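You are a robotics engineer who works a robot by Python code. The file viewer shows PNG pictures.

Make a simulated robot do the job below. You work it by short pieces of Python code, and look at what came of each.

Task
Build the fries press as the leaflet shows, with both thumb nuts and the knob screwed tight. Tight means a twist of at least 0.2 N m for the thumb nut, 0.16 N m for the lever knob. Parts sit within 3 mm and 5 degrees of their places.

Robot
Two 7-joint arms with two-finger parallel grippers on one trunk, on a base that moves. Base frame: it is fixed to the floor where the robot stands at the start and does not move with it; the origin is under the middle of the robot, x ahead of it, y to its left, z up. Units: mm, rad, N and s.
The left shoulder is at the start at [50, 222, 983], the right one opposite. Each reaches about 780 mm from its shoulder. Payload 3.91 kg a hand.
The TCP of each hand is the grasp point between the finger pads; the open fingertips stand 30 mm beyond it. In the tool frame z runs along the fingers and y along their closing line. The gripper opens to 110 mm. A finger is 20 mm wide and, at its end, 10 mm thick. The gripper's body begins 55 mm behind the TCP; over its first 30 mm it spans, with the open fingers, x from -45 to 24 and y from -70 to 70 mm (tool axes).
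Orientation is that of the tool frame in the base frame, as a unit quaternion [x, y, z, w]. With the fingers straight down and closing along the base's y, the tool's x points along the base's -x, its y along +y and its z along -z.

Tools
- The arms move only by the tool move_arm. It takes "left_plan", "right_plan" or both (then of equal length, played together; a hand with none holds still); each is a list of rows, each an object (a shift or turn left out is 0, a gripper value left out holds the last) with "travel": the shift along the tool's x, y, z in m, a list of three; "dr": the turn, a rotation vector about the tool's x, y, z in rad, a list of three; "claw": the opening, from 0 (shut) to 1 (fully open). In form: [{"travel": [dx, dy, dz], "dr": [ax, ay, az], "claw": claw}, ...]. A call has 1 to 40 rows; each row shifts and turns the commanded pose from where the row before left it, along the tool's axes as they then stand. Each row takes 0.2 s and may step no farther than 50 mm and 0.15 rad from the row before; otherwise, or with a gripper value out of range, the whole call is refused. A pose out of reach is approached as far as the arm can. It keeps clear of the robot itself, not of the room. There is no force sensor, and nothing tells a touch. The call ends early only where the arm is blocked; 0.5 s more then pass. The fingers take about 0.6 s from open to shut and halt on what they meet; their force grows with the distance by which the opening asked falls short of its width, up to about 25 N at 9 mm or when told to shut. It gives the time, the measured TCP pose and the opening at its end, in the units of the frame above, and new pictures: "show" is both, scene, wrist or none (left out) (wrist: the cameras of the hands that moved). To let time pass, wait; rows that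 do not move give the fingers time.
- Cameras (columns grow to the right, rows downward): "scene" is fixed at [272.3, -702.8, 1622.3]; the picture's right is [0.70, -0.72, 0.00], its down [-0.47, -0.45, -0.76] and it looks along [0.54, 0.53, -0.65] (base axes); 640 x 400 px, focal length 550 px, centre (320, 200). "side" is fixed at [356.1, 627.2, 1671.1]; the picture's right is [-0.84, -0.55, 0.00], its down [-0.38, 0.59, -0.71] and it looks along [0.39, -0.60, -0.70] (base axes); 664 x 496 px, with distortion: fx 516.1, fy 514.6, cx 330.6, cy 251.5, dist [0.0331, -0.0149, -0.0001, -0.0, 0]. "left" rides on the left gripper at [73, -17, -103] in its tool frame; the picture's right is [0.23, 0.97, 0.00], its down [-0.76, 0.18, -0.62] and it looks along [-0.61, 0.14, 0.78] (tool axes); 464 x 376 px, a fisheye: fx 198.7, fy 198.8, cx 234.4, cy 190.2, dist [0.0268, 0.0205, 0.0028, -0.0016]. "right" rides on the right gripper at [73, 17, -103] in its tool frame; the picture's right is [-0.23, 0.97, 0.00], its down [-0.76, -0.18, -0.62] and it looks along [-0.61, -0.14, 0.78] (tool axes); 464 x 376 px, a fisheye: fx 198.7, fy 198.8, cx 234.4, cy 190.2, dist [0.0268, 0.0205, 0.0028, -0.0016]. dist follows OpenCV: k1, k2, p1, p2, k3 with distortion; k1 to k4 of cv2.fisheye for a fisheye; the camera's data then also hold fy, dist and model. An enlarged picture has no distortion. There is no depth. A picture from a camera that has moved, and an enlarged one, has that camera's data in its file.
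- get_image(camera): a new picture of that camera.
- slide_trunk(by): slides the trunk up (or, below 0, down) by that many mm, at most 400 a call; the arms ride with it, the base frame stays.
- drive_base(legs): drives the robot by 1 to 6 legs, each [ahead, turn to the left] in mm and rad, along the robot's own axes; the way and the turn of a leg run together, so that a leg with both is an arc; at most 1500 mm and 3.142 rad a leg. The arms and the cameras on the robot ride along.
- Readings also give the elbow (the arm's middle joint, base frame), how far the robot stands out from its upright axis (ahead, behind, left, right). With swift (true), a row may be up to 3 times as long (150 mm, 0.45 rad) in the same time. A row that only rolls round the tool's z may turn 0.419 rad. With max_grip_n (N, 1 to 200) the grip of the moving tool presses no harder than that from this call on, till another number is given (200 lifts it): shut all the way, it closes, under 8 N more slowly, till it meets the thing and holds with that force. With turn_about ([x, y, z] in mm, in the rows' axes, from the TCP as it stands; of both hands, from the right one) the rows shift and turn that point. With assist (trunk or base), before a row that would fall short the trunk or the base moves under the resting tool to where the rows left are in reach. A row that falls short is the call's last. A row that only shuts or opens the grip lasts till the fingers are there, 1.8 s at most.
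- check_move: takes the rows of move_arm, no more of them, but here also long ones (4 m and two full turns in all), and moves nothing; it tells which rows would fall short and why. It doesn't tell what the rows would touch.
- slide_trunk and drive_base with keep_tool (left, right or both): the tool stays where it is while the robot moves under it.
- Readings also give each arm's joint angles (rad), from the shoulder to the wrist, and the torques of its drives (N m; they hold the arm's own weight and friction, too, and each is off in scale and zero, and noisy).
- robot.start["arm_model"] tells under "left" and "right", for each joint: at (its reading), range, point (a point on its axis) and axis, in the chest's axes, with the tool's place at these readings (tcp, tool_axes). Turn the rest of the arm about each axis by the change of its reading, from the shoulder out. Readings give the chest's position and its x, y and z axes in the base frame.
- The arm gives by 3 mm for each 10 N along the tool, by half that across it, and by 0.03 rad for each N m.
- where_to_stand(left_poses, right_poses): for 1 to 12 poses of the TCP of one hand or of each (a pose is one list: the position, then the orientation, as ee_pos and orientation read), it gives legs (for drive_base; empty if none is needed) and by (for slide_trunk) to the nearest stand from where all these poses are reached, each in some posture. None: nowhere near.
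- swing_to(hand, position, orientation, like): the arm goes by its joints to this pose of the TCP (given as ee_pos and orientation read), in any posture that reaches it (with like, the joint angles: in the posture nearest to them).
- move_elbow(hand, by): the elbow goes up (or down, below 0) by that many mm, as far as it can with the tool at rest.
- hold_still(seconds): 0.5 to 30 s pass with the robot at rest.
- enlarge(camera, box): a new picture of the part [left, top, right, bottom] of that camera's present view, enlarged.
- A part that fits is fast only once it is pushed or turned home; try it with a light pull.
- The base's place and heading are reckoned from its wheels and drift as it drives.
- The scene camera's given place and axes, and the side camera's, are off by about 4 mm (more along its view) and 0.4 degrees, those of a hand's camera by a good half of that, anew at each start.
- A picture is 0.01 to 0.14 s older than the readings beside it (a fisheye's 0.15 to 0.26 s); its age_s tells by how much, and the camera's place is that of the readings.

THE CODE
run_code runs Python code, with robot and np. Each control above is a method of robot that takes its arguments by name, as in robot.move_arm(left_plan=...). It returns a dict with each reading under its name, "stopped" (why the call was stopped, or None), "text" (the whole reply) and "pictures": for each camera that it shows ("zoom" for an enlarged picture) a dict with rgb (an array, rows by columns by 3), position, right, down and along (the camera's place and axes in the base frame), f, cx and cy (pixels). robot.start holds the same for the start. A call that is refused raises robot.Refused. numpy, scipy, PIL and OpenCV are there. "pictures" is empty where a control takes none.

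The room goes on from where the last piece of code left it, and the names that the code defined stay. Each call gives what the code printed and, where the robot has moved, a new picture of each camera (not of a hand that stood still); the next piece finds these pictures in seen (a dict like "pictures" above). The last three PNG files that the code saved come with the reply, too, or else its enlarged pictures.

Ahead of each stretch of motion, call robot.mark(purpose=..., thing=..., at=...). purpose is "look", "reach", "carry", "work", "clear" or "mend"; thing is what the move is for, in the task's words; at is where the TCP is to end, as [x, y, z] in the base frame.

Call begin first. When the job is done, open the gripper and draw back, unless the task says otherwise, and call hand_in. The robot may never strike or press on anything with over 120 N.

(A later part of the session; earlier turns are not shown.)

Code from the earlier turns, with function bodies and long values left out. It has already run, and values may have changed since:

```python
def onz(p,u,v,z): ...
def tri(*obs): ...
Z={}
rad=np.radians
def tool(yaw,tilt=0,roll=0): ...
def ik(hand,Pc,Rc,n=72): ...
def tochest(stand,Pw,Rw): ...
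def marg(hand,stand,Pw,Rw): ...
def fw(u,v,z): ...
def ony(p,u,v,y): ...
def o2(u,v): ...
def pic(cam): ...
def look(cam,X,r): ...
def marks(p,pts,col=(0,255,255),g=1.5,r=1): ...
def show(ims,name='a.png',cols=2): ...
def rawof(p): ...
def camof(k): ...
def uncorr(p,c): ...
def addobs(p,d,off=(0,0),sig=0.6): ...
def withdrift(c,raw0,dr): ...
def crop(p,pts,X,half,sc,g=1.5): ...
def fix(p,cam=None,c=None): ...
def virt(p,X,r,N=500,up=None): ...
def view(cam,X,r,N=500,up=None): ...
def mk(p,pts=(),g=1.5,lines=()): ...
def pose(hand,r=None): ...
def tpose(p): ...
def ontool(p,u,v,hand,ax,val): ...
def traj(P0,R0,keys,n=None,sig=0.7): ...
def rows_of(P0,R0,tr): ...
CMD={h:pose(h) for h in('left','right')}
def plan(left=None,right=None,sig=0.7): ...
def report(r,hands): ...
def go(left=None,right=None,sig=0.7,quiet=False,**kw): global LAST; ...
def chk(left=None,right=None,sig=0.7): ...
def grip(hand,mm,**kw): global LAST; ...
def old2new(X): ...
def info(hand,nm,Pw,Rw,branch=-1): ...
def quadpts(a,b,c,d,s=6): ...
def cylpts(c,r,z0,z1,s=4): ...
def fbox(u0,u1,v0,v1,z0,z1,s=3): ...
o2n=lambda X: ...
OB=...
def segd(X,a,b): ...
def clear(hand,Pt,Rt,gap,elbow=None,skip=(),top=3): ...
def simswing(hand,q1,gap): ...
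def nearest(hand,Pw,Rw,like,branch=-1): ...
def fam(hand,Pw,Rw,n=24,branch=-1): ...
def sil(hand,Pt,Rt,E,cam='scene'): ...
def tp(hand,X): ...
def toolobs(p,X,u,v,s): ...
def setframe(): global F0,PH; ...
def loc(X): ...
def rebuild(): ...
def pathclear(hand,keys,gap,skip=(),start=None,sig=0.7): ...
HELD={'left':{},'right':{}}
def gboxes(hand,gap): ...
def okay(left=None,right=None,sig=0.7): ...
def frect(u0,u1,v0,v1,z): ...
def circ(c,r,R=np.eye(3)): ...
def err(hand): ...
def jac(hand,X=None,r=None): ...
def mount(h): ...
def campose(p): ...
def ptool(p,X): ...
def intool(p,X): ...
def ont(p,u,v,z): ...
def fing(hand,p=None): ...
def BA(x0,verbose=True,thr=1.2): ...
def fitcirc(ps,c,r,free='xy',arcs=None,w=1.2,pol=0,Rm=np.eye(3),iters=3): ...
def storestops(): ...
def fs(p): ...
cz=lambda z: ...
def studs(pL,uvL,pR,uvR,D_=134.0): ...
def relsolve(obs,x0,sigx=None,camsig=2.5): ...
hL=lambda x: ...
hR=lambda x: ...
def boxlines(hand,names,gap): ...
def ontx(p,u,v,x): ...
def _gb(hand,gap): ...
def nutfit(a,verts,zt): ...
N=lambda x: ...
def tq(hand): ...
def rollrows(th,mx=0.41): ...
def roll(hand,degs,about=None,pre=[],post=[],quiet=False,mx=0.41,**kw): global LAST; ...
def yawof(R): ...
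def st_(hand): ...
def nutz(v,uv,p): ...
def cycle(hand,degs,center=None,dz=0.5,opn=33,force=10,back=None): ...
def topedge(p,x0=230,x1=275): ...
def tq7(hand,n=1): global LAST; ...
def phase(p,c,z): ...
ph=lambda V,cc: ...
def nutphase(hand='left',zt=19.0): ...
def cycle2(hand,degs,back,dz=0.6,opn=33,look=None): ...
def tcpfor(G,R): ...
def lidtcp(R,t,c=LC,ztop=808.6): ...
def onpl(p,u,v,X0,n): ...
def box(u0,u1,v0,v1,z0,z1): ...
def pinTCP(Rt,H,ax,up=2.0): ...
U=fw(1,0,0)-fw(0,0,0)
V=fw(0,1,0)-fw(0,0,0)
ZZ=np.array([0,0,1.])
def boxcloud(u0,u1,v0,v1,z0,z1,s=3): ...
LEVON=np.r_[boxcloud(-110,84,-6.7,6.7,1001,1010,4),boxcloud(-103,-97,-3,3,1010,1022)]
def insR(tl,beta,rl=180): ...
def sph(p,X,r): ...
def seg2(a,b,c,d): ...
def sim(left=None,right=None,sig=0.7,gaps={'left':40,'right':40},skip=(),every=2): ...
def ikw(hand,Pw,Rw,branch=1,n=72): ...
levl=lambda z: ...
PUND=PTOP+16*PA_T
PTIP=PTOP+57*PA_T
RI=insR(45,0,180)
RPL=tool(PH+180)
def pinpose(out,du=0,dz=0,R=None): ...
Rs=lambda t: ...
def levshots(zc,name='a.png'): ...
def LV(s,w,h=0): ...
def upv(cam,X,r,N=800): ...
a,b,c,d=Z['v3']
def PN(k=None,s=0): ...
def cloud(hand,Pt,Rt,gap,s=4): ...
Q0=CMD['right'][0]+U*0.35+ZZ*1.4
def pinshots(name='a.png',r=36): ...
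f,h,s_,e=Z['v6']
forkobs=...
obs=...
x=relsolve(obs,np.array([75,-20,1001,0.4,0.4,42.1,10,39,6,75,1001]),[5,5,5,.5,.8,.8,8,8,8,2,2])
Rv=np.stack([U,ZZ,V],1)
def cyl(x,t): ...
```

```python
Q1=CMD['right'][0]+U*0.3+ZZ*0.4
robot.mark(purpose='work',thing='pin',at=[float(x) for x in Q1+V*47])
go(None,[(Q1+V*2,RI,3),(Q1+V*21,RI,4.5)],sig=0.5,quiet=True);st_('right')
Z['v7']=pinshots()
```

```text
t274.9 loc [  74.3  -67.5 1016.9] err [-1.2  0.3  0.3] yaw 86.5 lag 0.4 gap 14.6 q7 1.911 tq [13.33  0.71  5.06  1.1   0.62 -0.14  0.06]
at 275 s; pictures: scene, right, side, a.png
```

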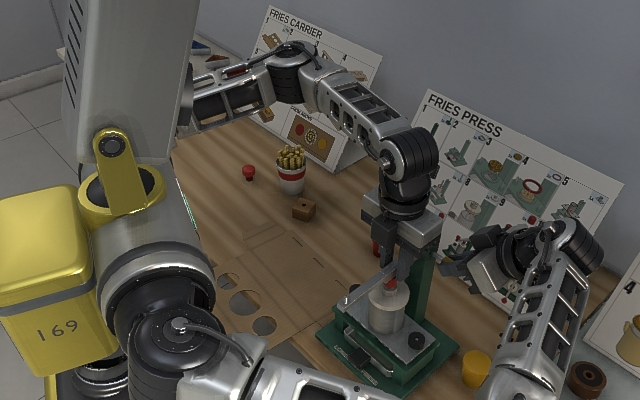

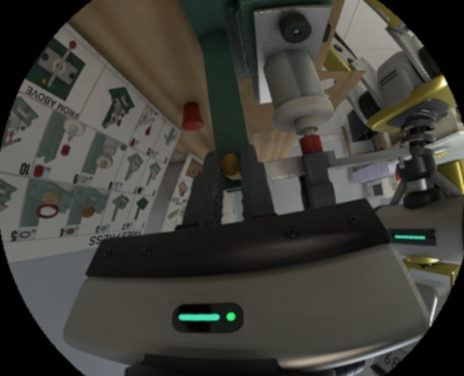

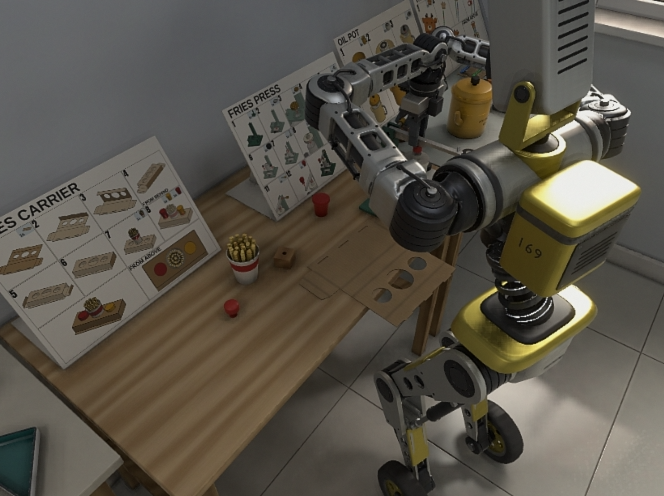

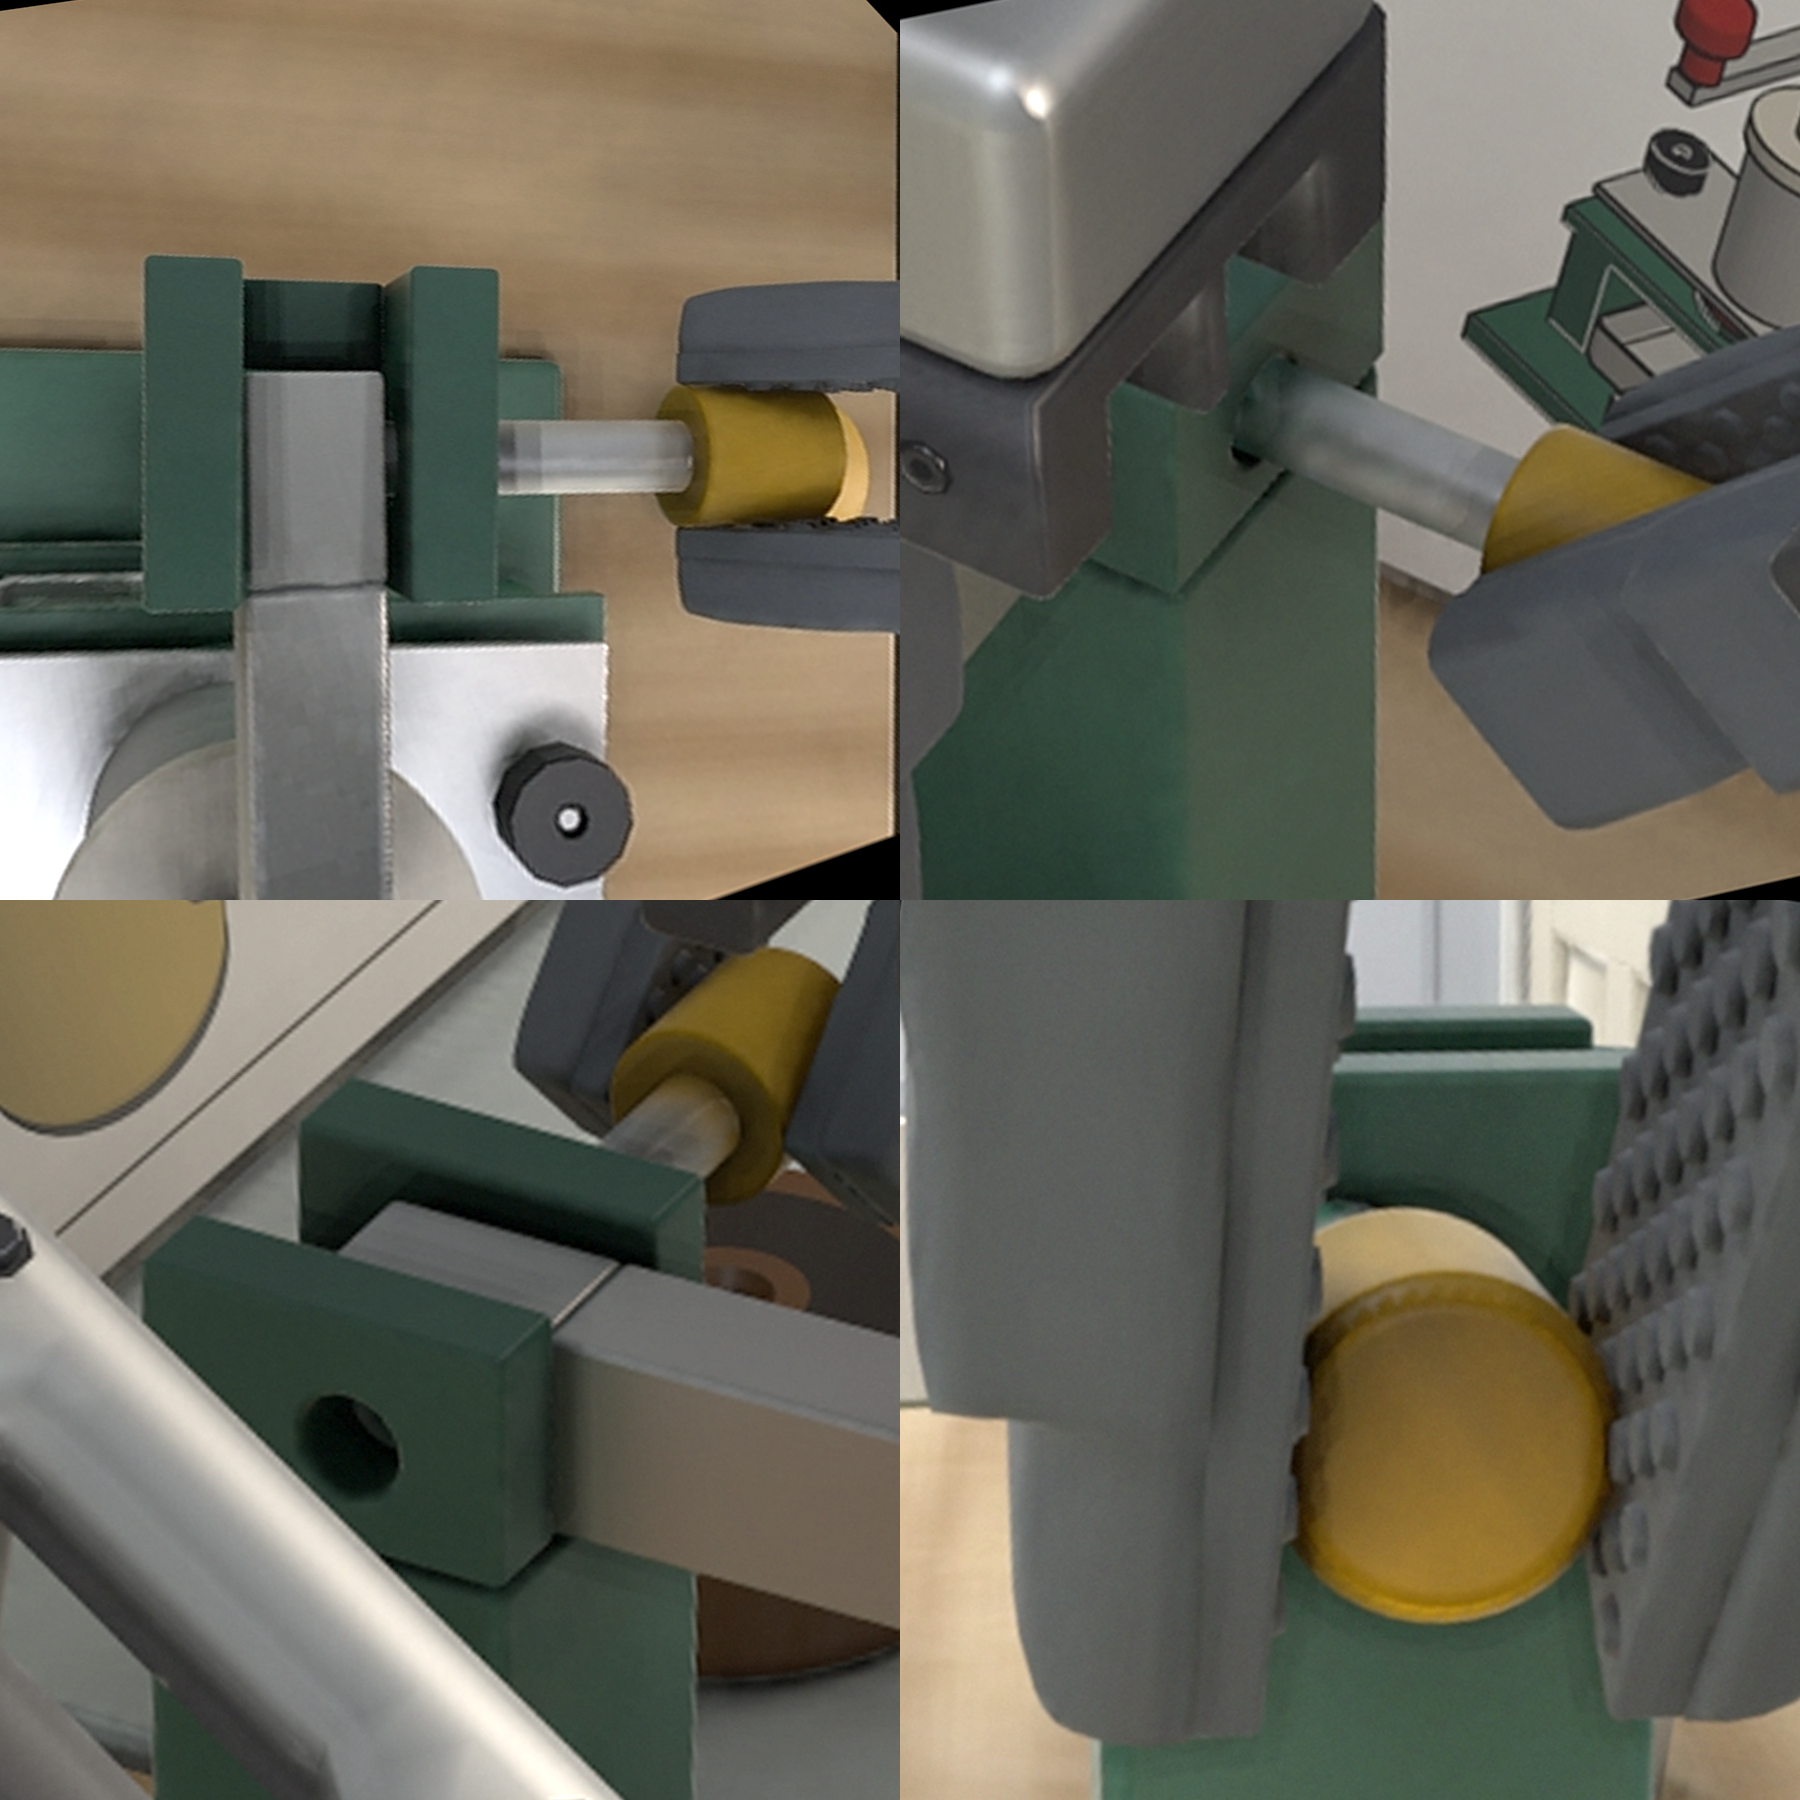

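```python
Q1=Q1-ZZ*0.3-U*0.1
go(None,[(Q1+V*43.5,RI,4.5)],sig=0.5,quiet=True);st_('right')
Z['v8']=pinshots()
```

```text
t276.8 loc [  74.   -44.2 1016.1] err [-1.3  1.1 -0.2] yaw 86.4 lag 0.3 gap 14.6 q7 1.965 tq [14.09  0.32  4.86  1.14  0.49 -0.14  0.07]
at 277 s; pictures: scene, right, side, a.png
```

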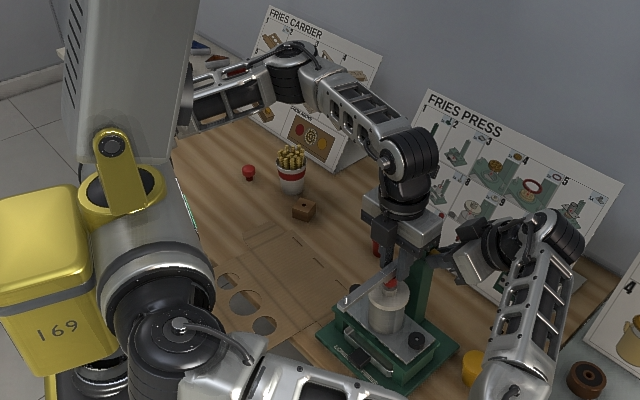

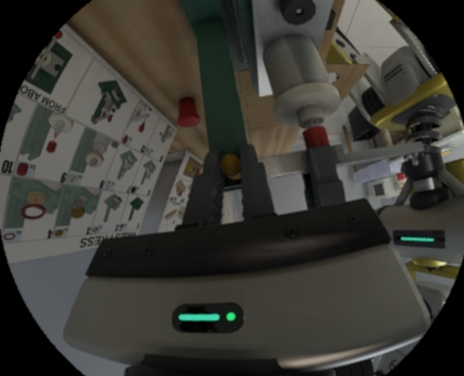

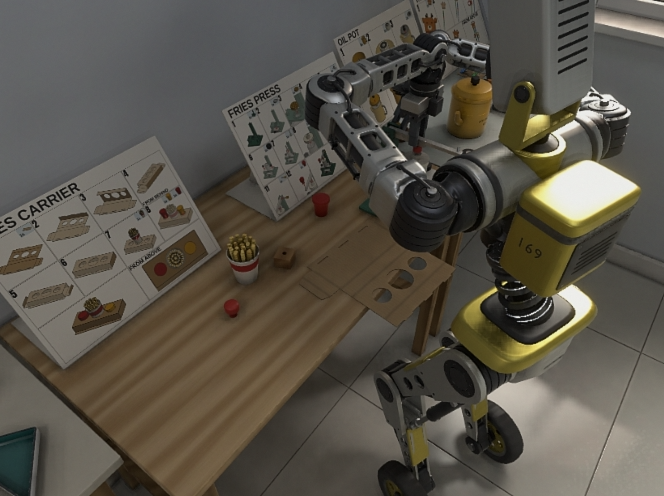

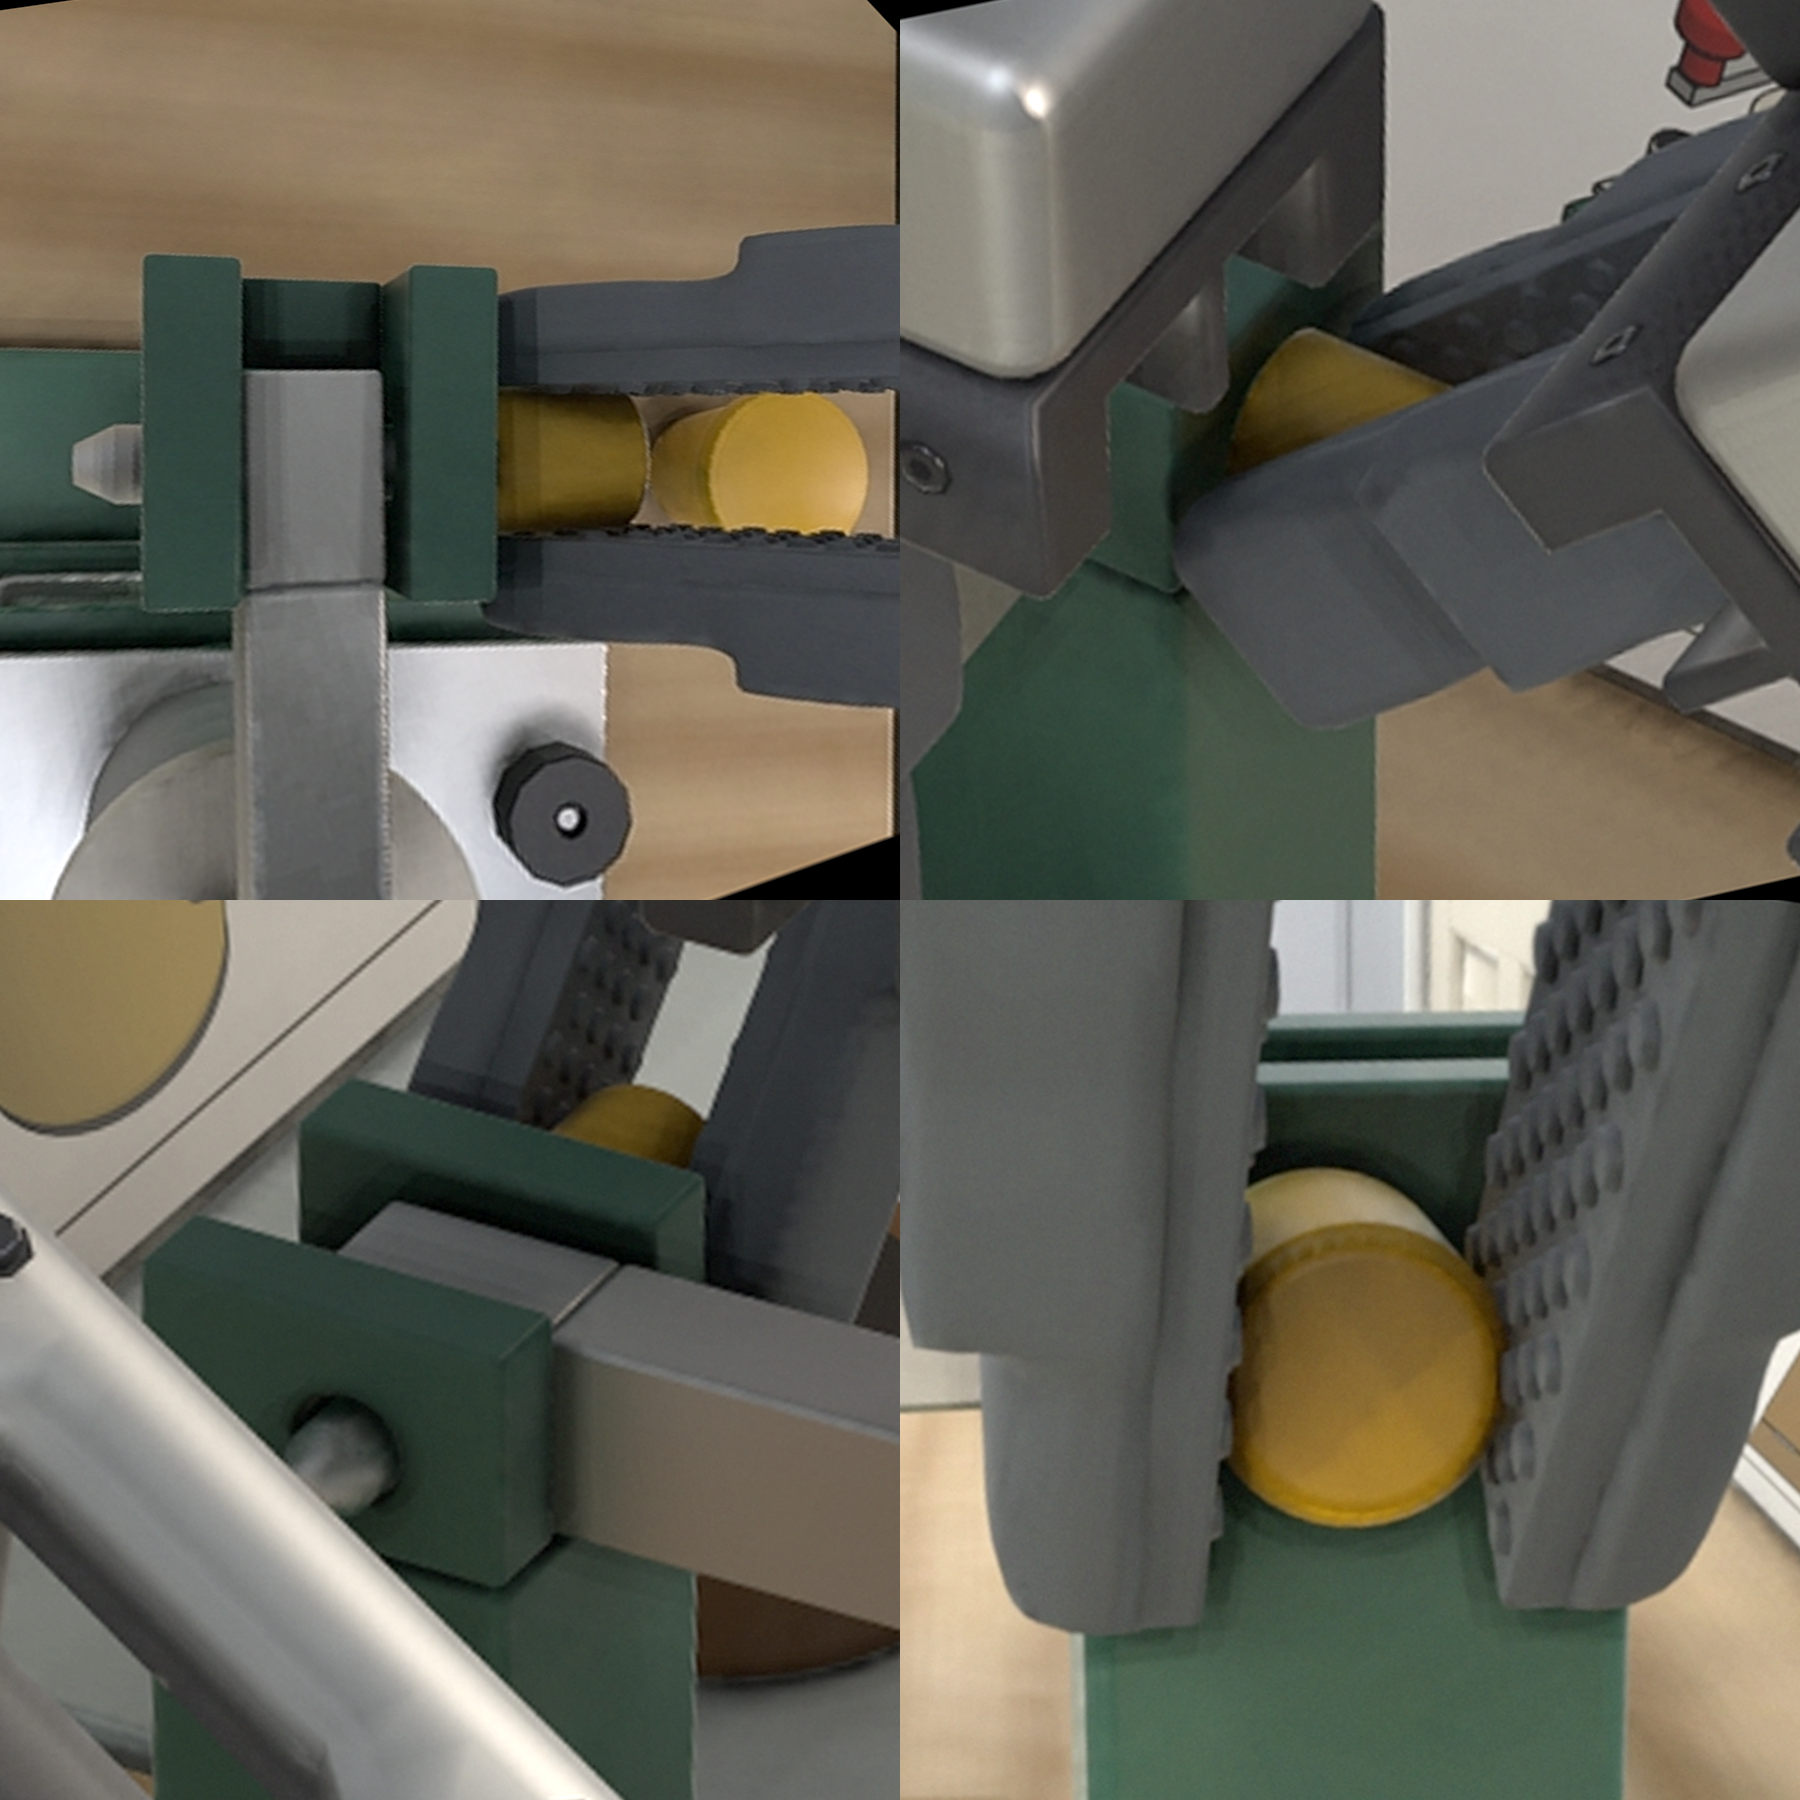

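```python
def tipv(f,px,ref=(242,258)): return (loc(onz(f,*px,1001.2))-loc(onz(f,*ref,1012.8))+[93.6,8.3,1012.8]).round(1)
print('now',tipv(Z['v8'][0],(72,464)),'before',tipv(Z['v6'][0],(516,466)))
go(None,[(Q1+V*47.3,RI,2)],sig=0.4,quiet=True);st_('right')
Z['v9']=pinshots()
```

```text
now [  74.1   24.3 1001.2] before [  73.7  -22.2 1001.2]
t278.0 loc [  73.9  -44.  1016.1] err [-1.6 -2.5 -0.2] yaw 86.2 lag 0.2 gap 14.6 q7 1.97 tq [13.43 -0.82  4.93  1.91  1.11 -0.4   0.  ]
at 278 s; pictures: scene, side, a.png
```

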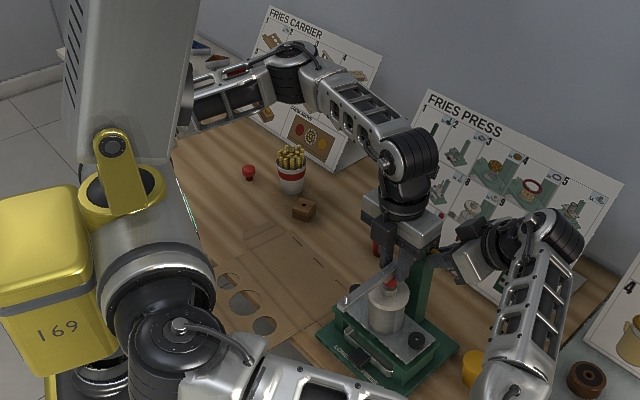

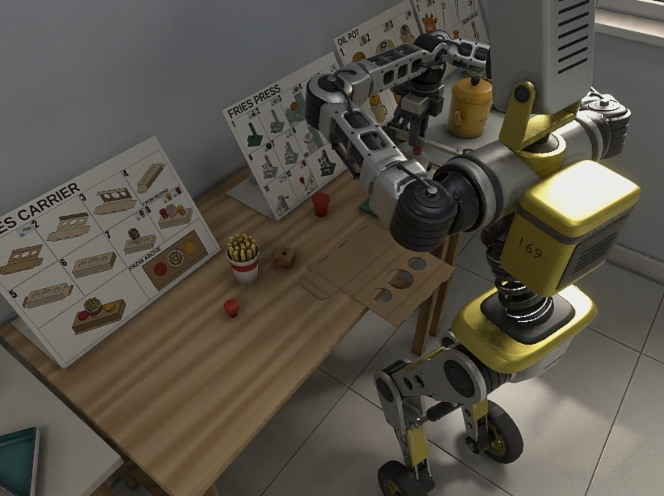

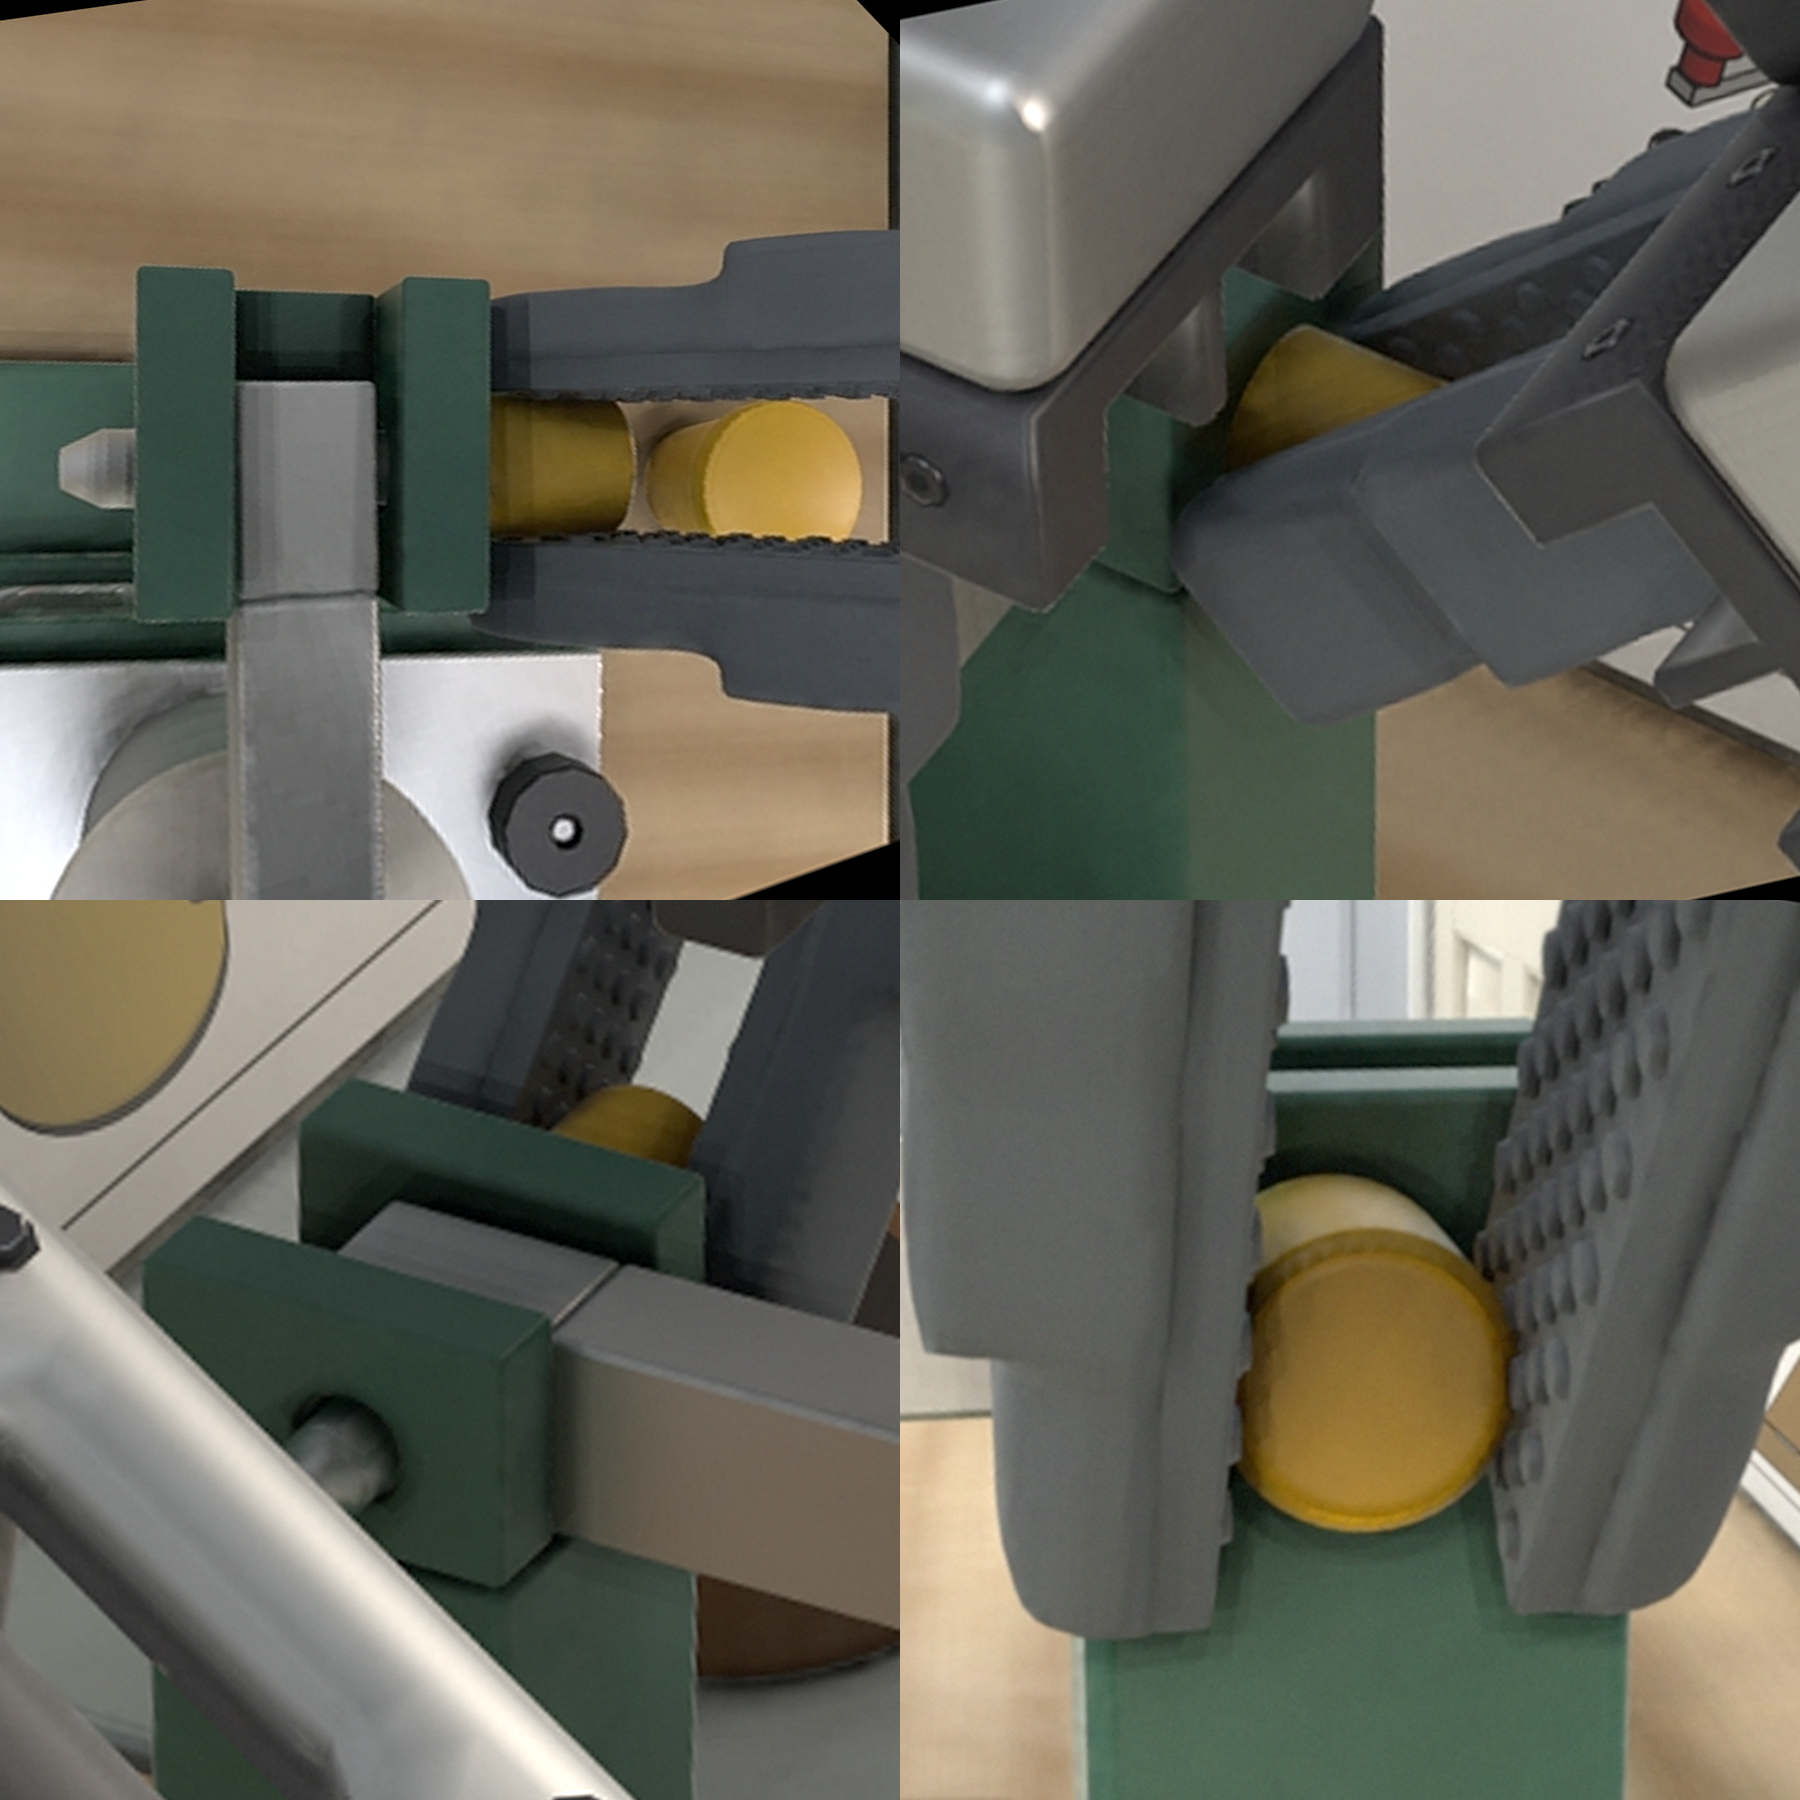

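```python
print('tip now',tipv(Z['v9'][0],(59,468),(234,270)))
h=view('scene',fw(75,-20,1001),16,900);f=view('left',fw(75,-5,1003),36,900,up=U);Z['v10']=(h,f)
print('lefthand cam',loc(f['position']))
s0=Z['v5'][1];a0=Z['v7'][0]
show([mk(h,g=2,lines=[circ(fw(74.6,-16.9,1001.3),8,Rv)]),mk(f,g=2),mk(virt(Z['v7'][2],fw(75,-40,1001),18,900),g=2),mk(virt(Z['v7'][0],fw(75,-40,1001),20,900,up=U),g=2)],'a.png',2)
```

```text
tip now [  74.9   24.7 1001.2]
lefthand cam [  73.9   15.9 1126.1]
at 278 s; pictures: a.png
```

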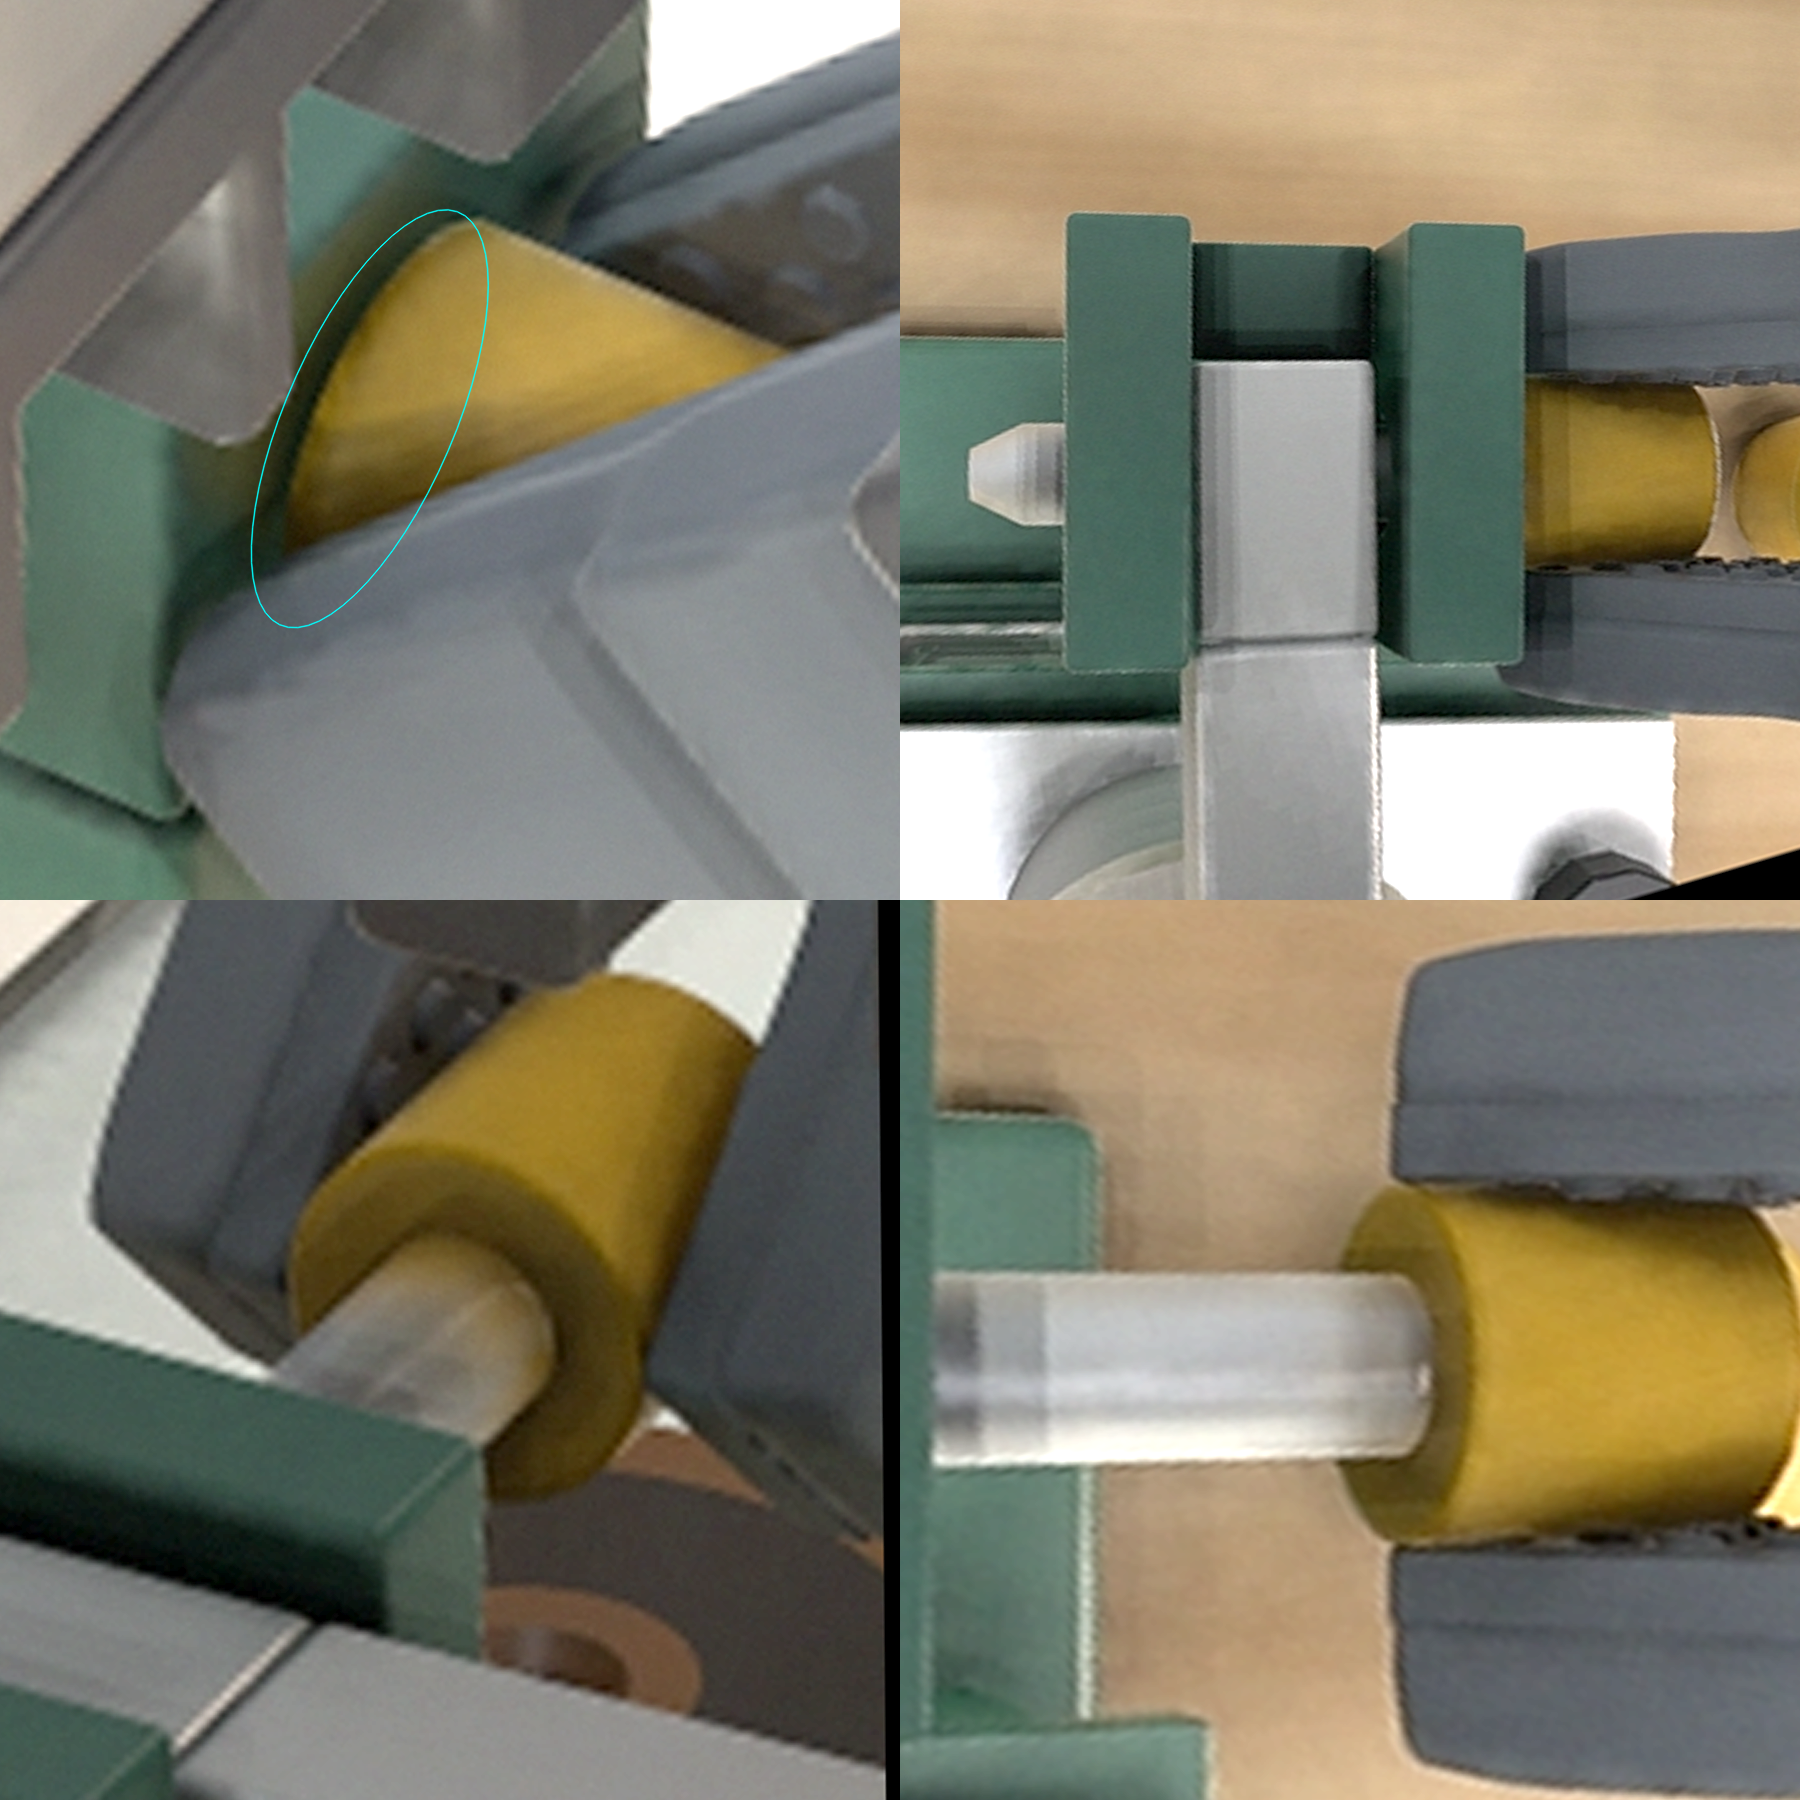

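```python
c,d=Z['kn_s'],Z['kn_d']
K,r=tri((c,341.5,515),(d,340,492));print('neck bottom centre',K,r)
K=np.r_[K[:2],0]
def knl(K,z0): return [circ(K+[0,0,z0],8.8),circ(K+[0,0,z0+16],16),circ(K+[0,0,z0+30],16)]
show([mk(c,lines=knl(K,799.5)),mk(d,lines=knl(K,799.5))],'a.png',2)
HELD['left']={}
for ps in range(100,320,20):
    Q,m,E=ikw('left',K+[0,0,843],tool(ps));i=m.argmax()
    Q2,m2,E2=ikw('left',fw(-100,0,1055),tool(ps));j=m2.argmax() if len(m2) else None
    print(ps,'pick m%.2f q7 %.2f'%(m[i],Q[i][6]),clear('left',K+[0,0,843],tool(ps),48,E[i],skip=('knob','table'),top=1),'| place',None if j is None else ('m%.2f'%m2[j],Q2[j].round(2),E2[j].round()))
```

```text
neck bottom centre [917.05740384 149.68666548 798.85432247] [0.2, 0.2]
100 pick m0.64 q7 -0.72 [(23.0, 'fries', 'cam')] | place ('m0.29', array([ 1.95, -0.11, -1.56,  1.65, -1.2 ,  1.5 ,  0.76]), array([ 808., -129., 1257.]))
120 pick m0.64 q7 -0.37 [(23.0, 'fries', 'cam')] | place ('m0.29', array([ 1.95, -0.11, -1.56,  1.65, -1.2 ,  1.5 ,  1.11]), array([ 808., -129., 1257.]))
140 pick m0.64 q7 -0.02 [(24.2, 'fries', 'cam')] | place ('m0.29', array([ 1.95, -0.11, -1.56,  1.65, -1.2 ,  1.5 ,  1.46]), array([ 808., -129., 1257.]))
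160 pick m0.64 q7 0.33 [(15.0, 'fries', 'body')] | place ('m0.29', array([ 1.95, -0.11, -1.56,  1.65, -1.2 ,  1.5 ,  1.8 ]), array([ 808., -129., 1257.]))
180 pick m0.64 q7 0.68 [(8.1, 'fries', 'body')] | place ('m0.29', array([ 1.95, -0.11, -1.56,  1.65, -1.2 ,  1.5 ,  2.15]), array([ 808., -129., 1257.]))
200 pick m0.64 q7 1.03 [(12.7, 'fries', 'body')] | place ('m0.29', array([ 1.95, -0.11, -1.56,  1.65, -1.2 ,  1.5 ,  2.5 ]), array([ 808., -129., 1257.]))
220 pick m0.64 q7 1.37 [(8.8, 'fries', 'body')] | place ('m0.26', array([ 2.2 , -0.14, -1.78,  1.65, -0.94,  1.28,  2.73]), array([ 774., -122., 1318.]))
240 pick m0.64 q7 1.72 [(11.3, 'fries', 'body')] | place ('m0.16', array([ 2.51, -0.24, -2.02,  1.65, -0.55,  1.05,  2.81]), array([ 706., -123., 1373.]))
260 pick m0.64 q7 2.07 [(21.2, 'fries', 'dark')] | place ('m0.29', array([ 1.89, -0.11, -1.51,  1.65, -1.26,  1.57, -2.71]), array([ 814., -131., 1240.]))
280 pick m0.59 q7 2.41 [(20.5, 'fries', 'dark')] | place ('m0.29', array([ 1.95, -0.11, -1.56,  1.65, -1.2 ,  1.5 , -2.38]), array([ 808., -129., 1257.]))
300 pick m0.38 q7 2.62 [(22.1, 'fries', 'dark')] | place ('m0.29', array([ 1.95, -0.11, -1.56,  1.65, -1.2 ,  1.5 , -2.03]), array([ 808., -129., 1257.]))
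at 278 s; pictures: a.png
```

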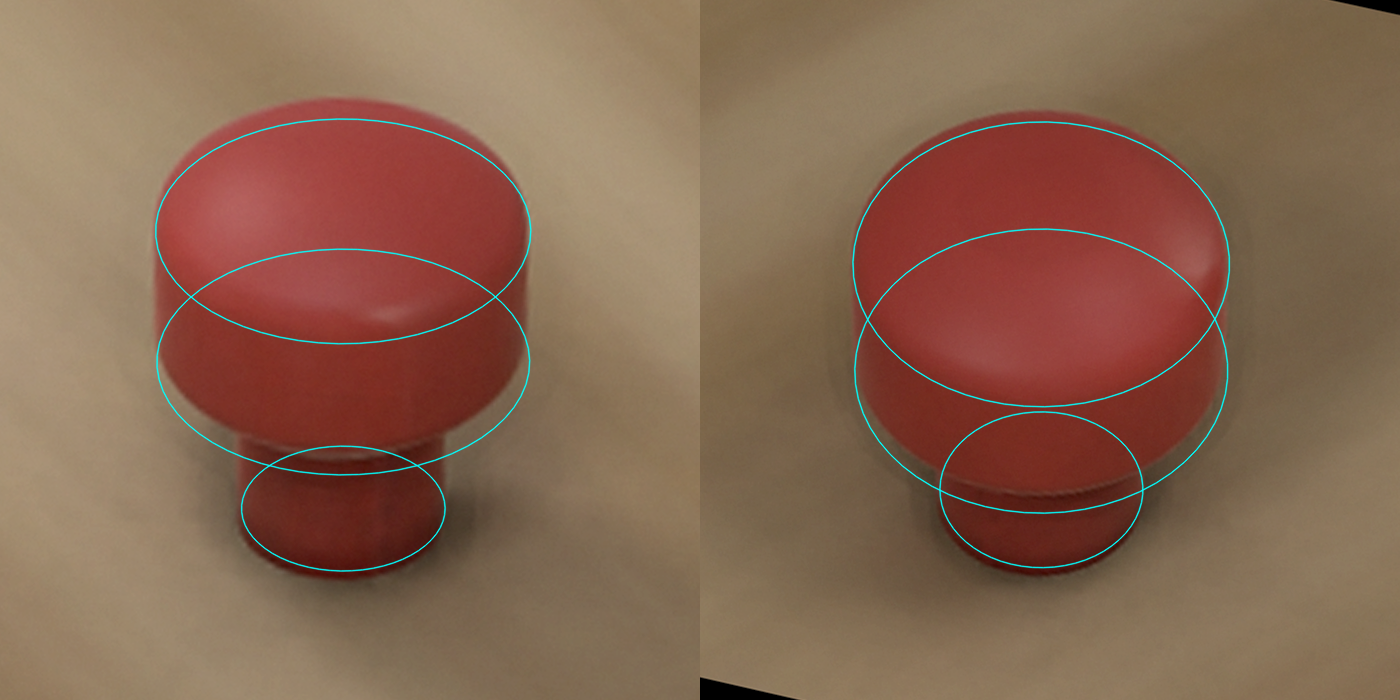

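```python
OB['levon']=LEVON;HELD['right']={}
KG=K+[0,0,845.5];RK=tool(140);Pl=CMD['left'][0]
kl=[(Pl+[0,0,24],None,22),(Pl+[10,25,50],tool(172),36,48),((850,-215,1065),tool(162),46),((895,20,1020),tool(150),46),((915,140,950),RK,44),(KG+[0,0,42],RK,36)]
QH=Q1+V*43.5   # hand's place with the pin's head at the ear, no preload
OB['knob']=OB['knob']
sim(kl,None,gaps={'left':48,'right':15},every=2)
print(okay(kl))
```

```text
19 rows
 0 l [769, -385, 1030] m0.40 j0.02 q7 1.8 q5 -1.4 E[838, -104, 1211] (13.5, 'capon', 'f+') | arms 5
 2 l [777, -365, 1063] m0.40 j0.06 q7 1.7 q5 -1.3 E[841, -84, 1237] (22.8, 'levon', 'f+') | arms 16
 4 l [810, -297, 1071] m0.47 j0.13 q7 1.6 q5 -1.2 E[850, -11, 1264] (51.7, 'post', 'f+') | arms 57
 6 l [845, -218, 1064] m0.56 j0.13 q7 1.3 q5 -1.1 E[842, 70, 1281] (123.0, 'post', 'f+') | arms 127
 8 l [866, -134, 1049] m0.48 j0.15 q7 1.1 q5 -1.2 E[820, 150, 1271] (254.1, 'post', 'wrist') | arms 210
10 l [882, -49, 1033] m0.40 j0.15 q7 0.8 q5 -1.3 E[785, 223, 1235] (100.0, 'fries', 'f-') | arms 289
12 l [897, 33, 1010] m0.36 j0.17 q7 0.5 q5 -1.4 E[741, 275, 1175] (66.2, 'fries', 'f-') | arms 328
14 l [909, 104, 970] m0.30 j0.34 q7 0.2 q5 -1.6 E[698, 300, 1135] (34.5, 'fries', 'f+') | arms 328
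16 l [916, 144, 917] m0.49 j0.11 q7 -0.0 q5 -1.7 E[679, 307, 1131] (42.5, 'fries', 'F+') | arms 328
18 l [917, 150, 888] m0.28 j0.06 q7 -0.0 q5 -1.7 E[679, 306, 1124] (24.6, 'knob', 'f+') | arms 328
19 rows: every row is in reach
True
at 278 s; pictures: scene, side
```

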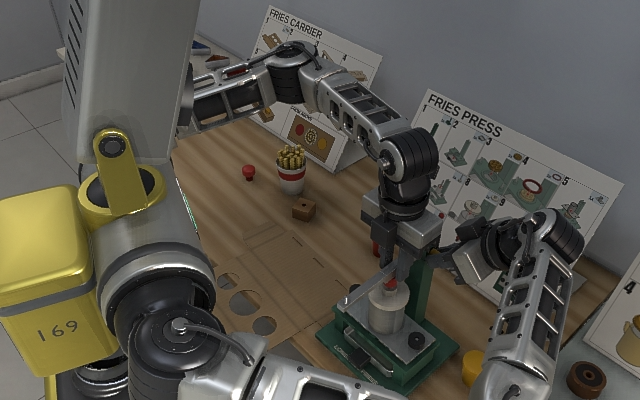

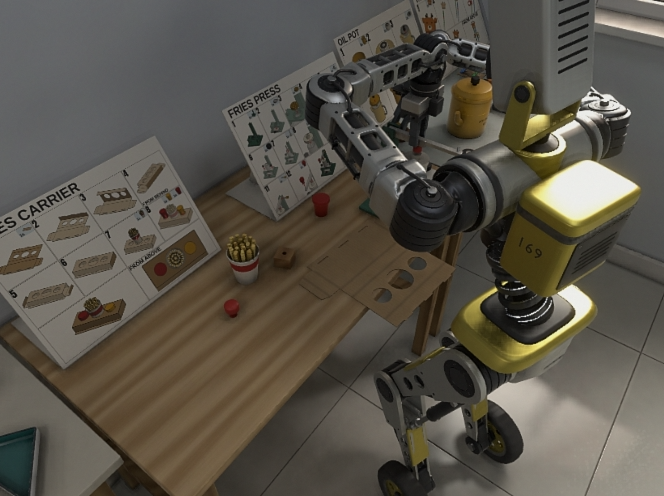

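```python
robot.mark(purpose='work',thing='pin',at=[float(x) for x in Q1+V*29])
ty=lambda mm:[float(x) for x in RI.T@V*mm/1000]
rows=[{'travel':ty(-3.0)},{'claw':26/110},{'travel':ty(-7),'claw':26/110},{'travel':ty(-10)},{'travel':ty(-4.3)},{'claw':0.0}]
LAST=robot.move_arm(right_plan=rows);CMD['right']=(Q1+V*23.0,RI);st_('right')
Z['v11']=pinshots()
```

```text
t280.0 loc [  74.1  -63.5 1015.6] err [-1.1  2.3 -0.7] yaw 86.3 lag 0.3 gap 0.0 q7 1.92 tq [13.72  0.71  4.96  0.91  0.6  -0.06  0.01]
at 280 s; pictures: scene, right, side, a.png
```

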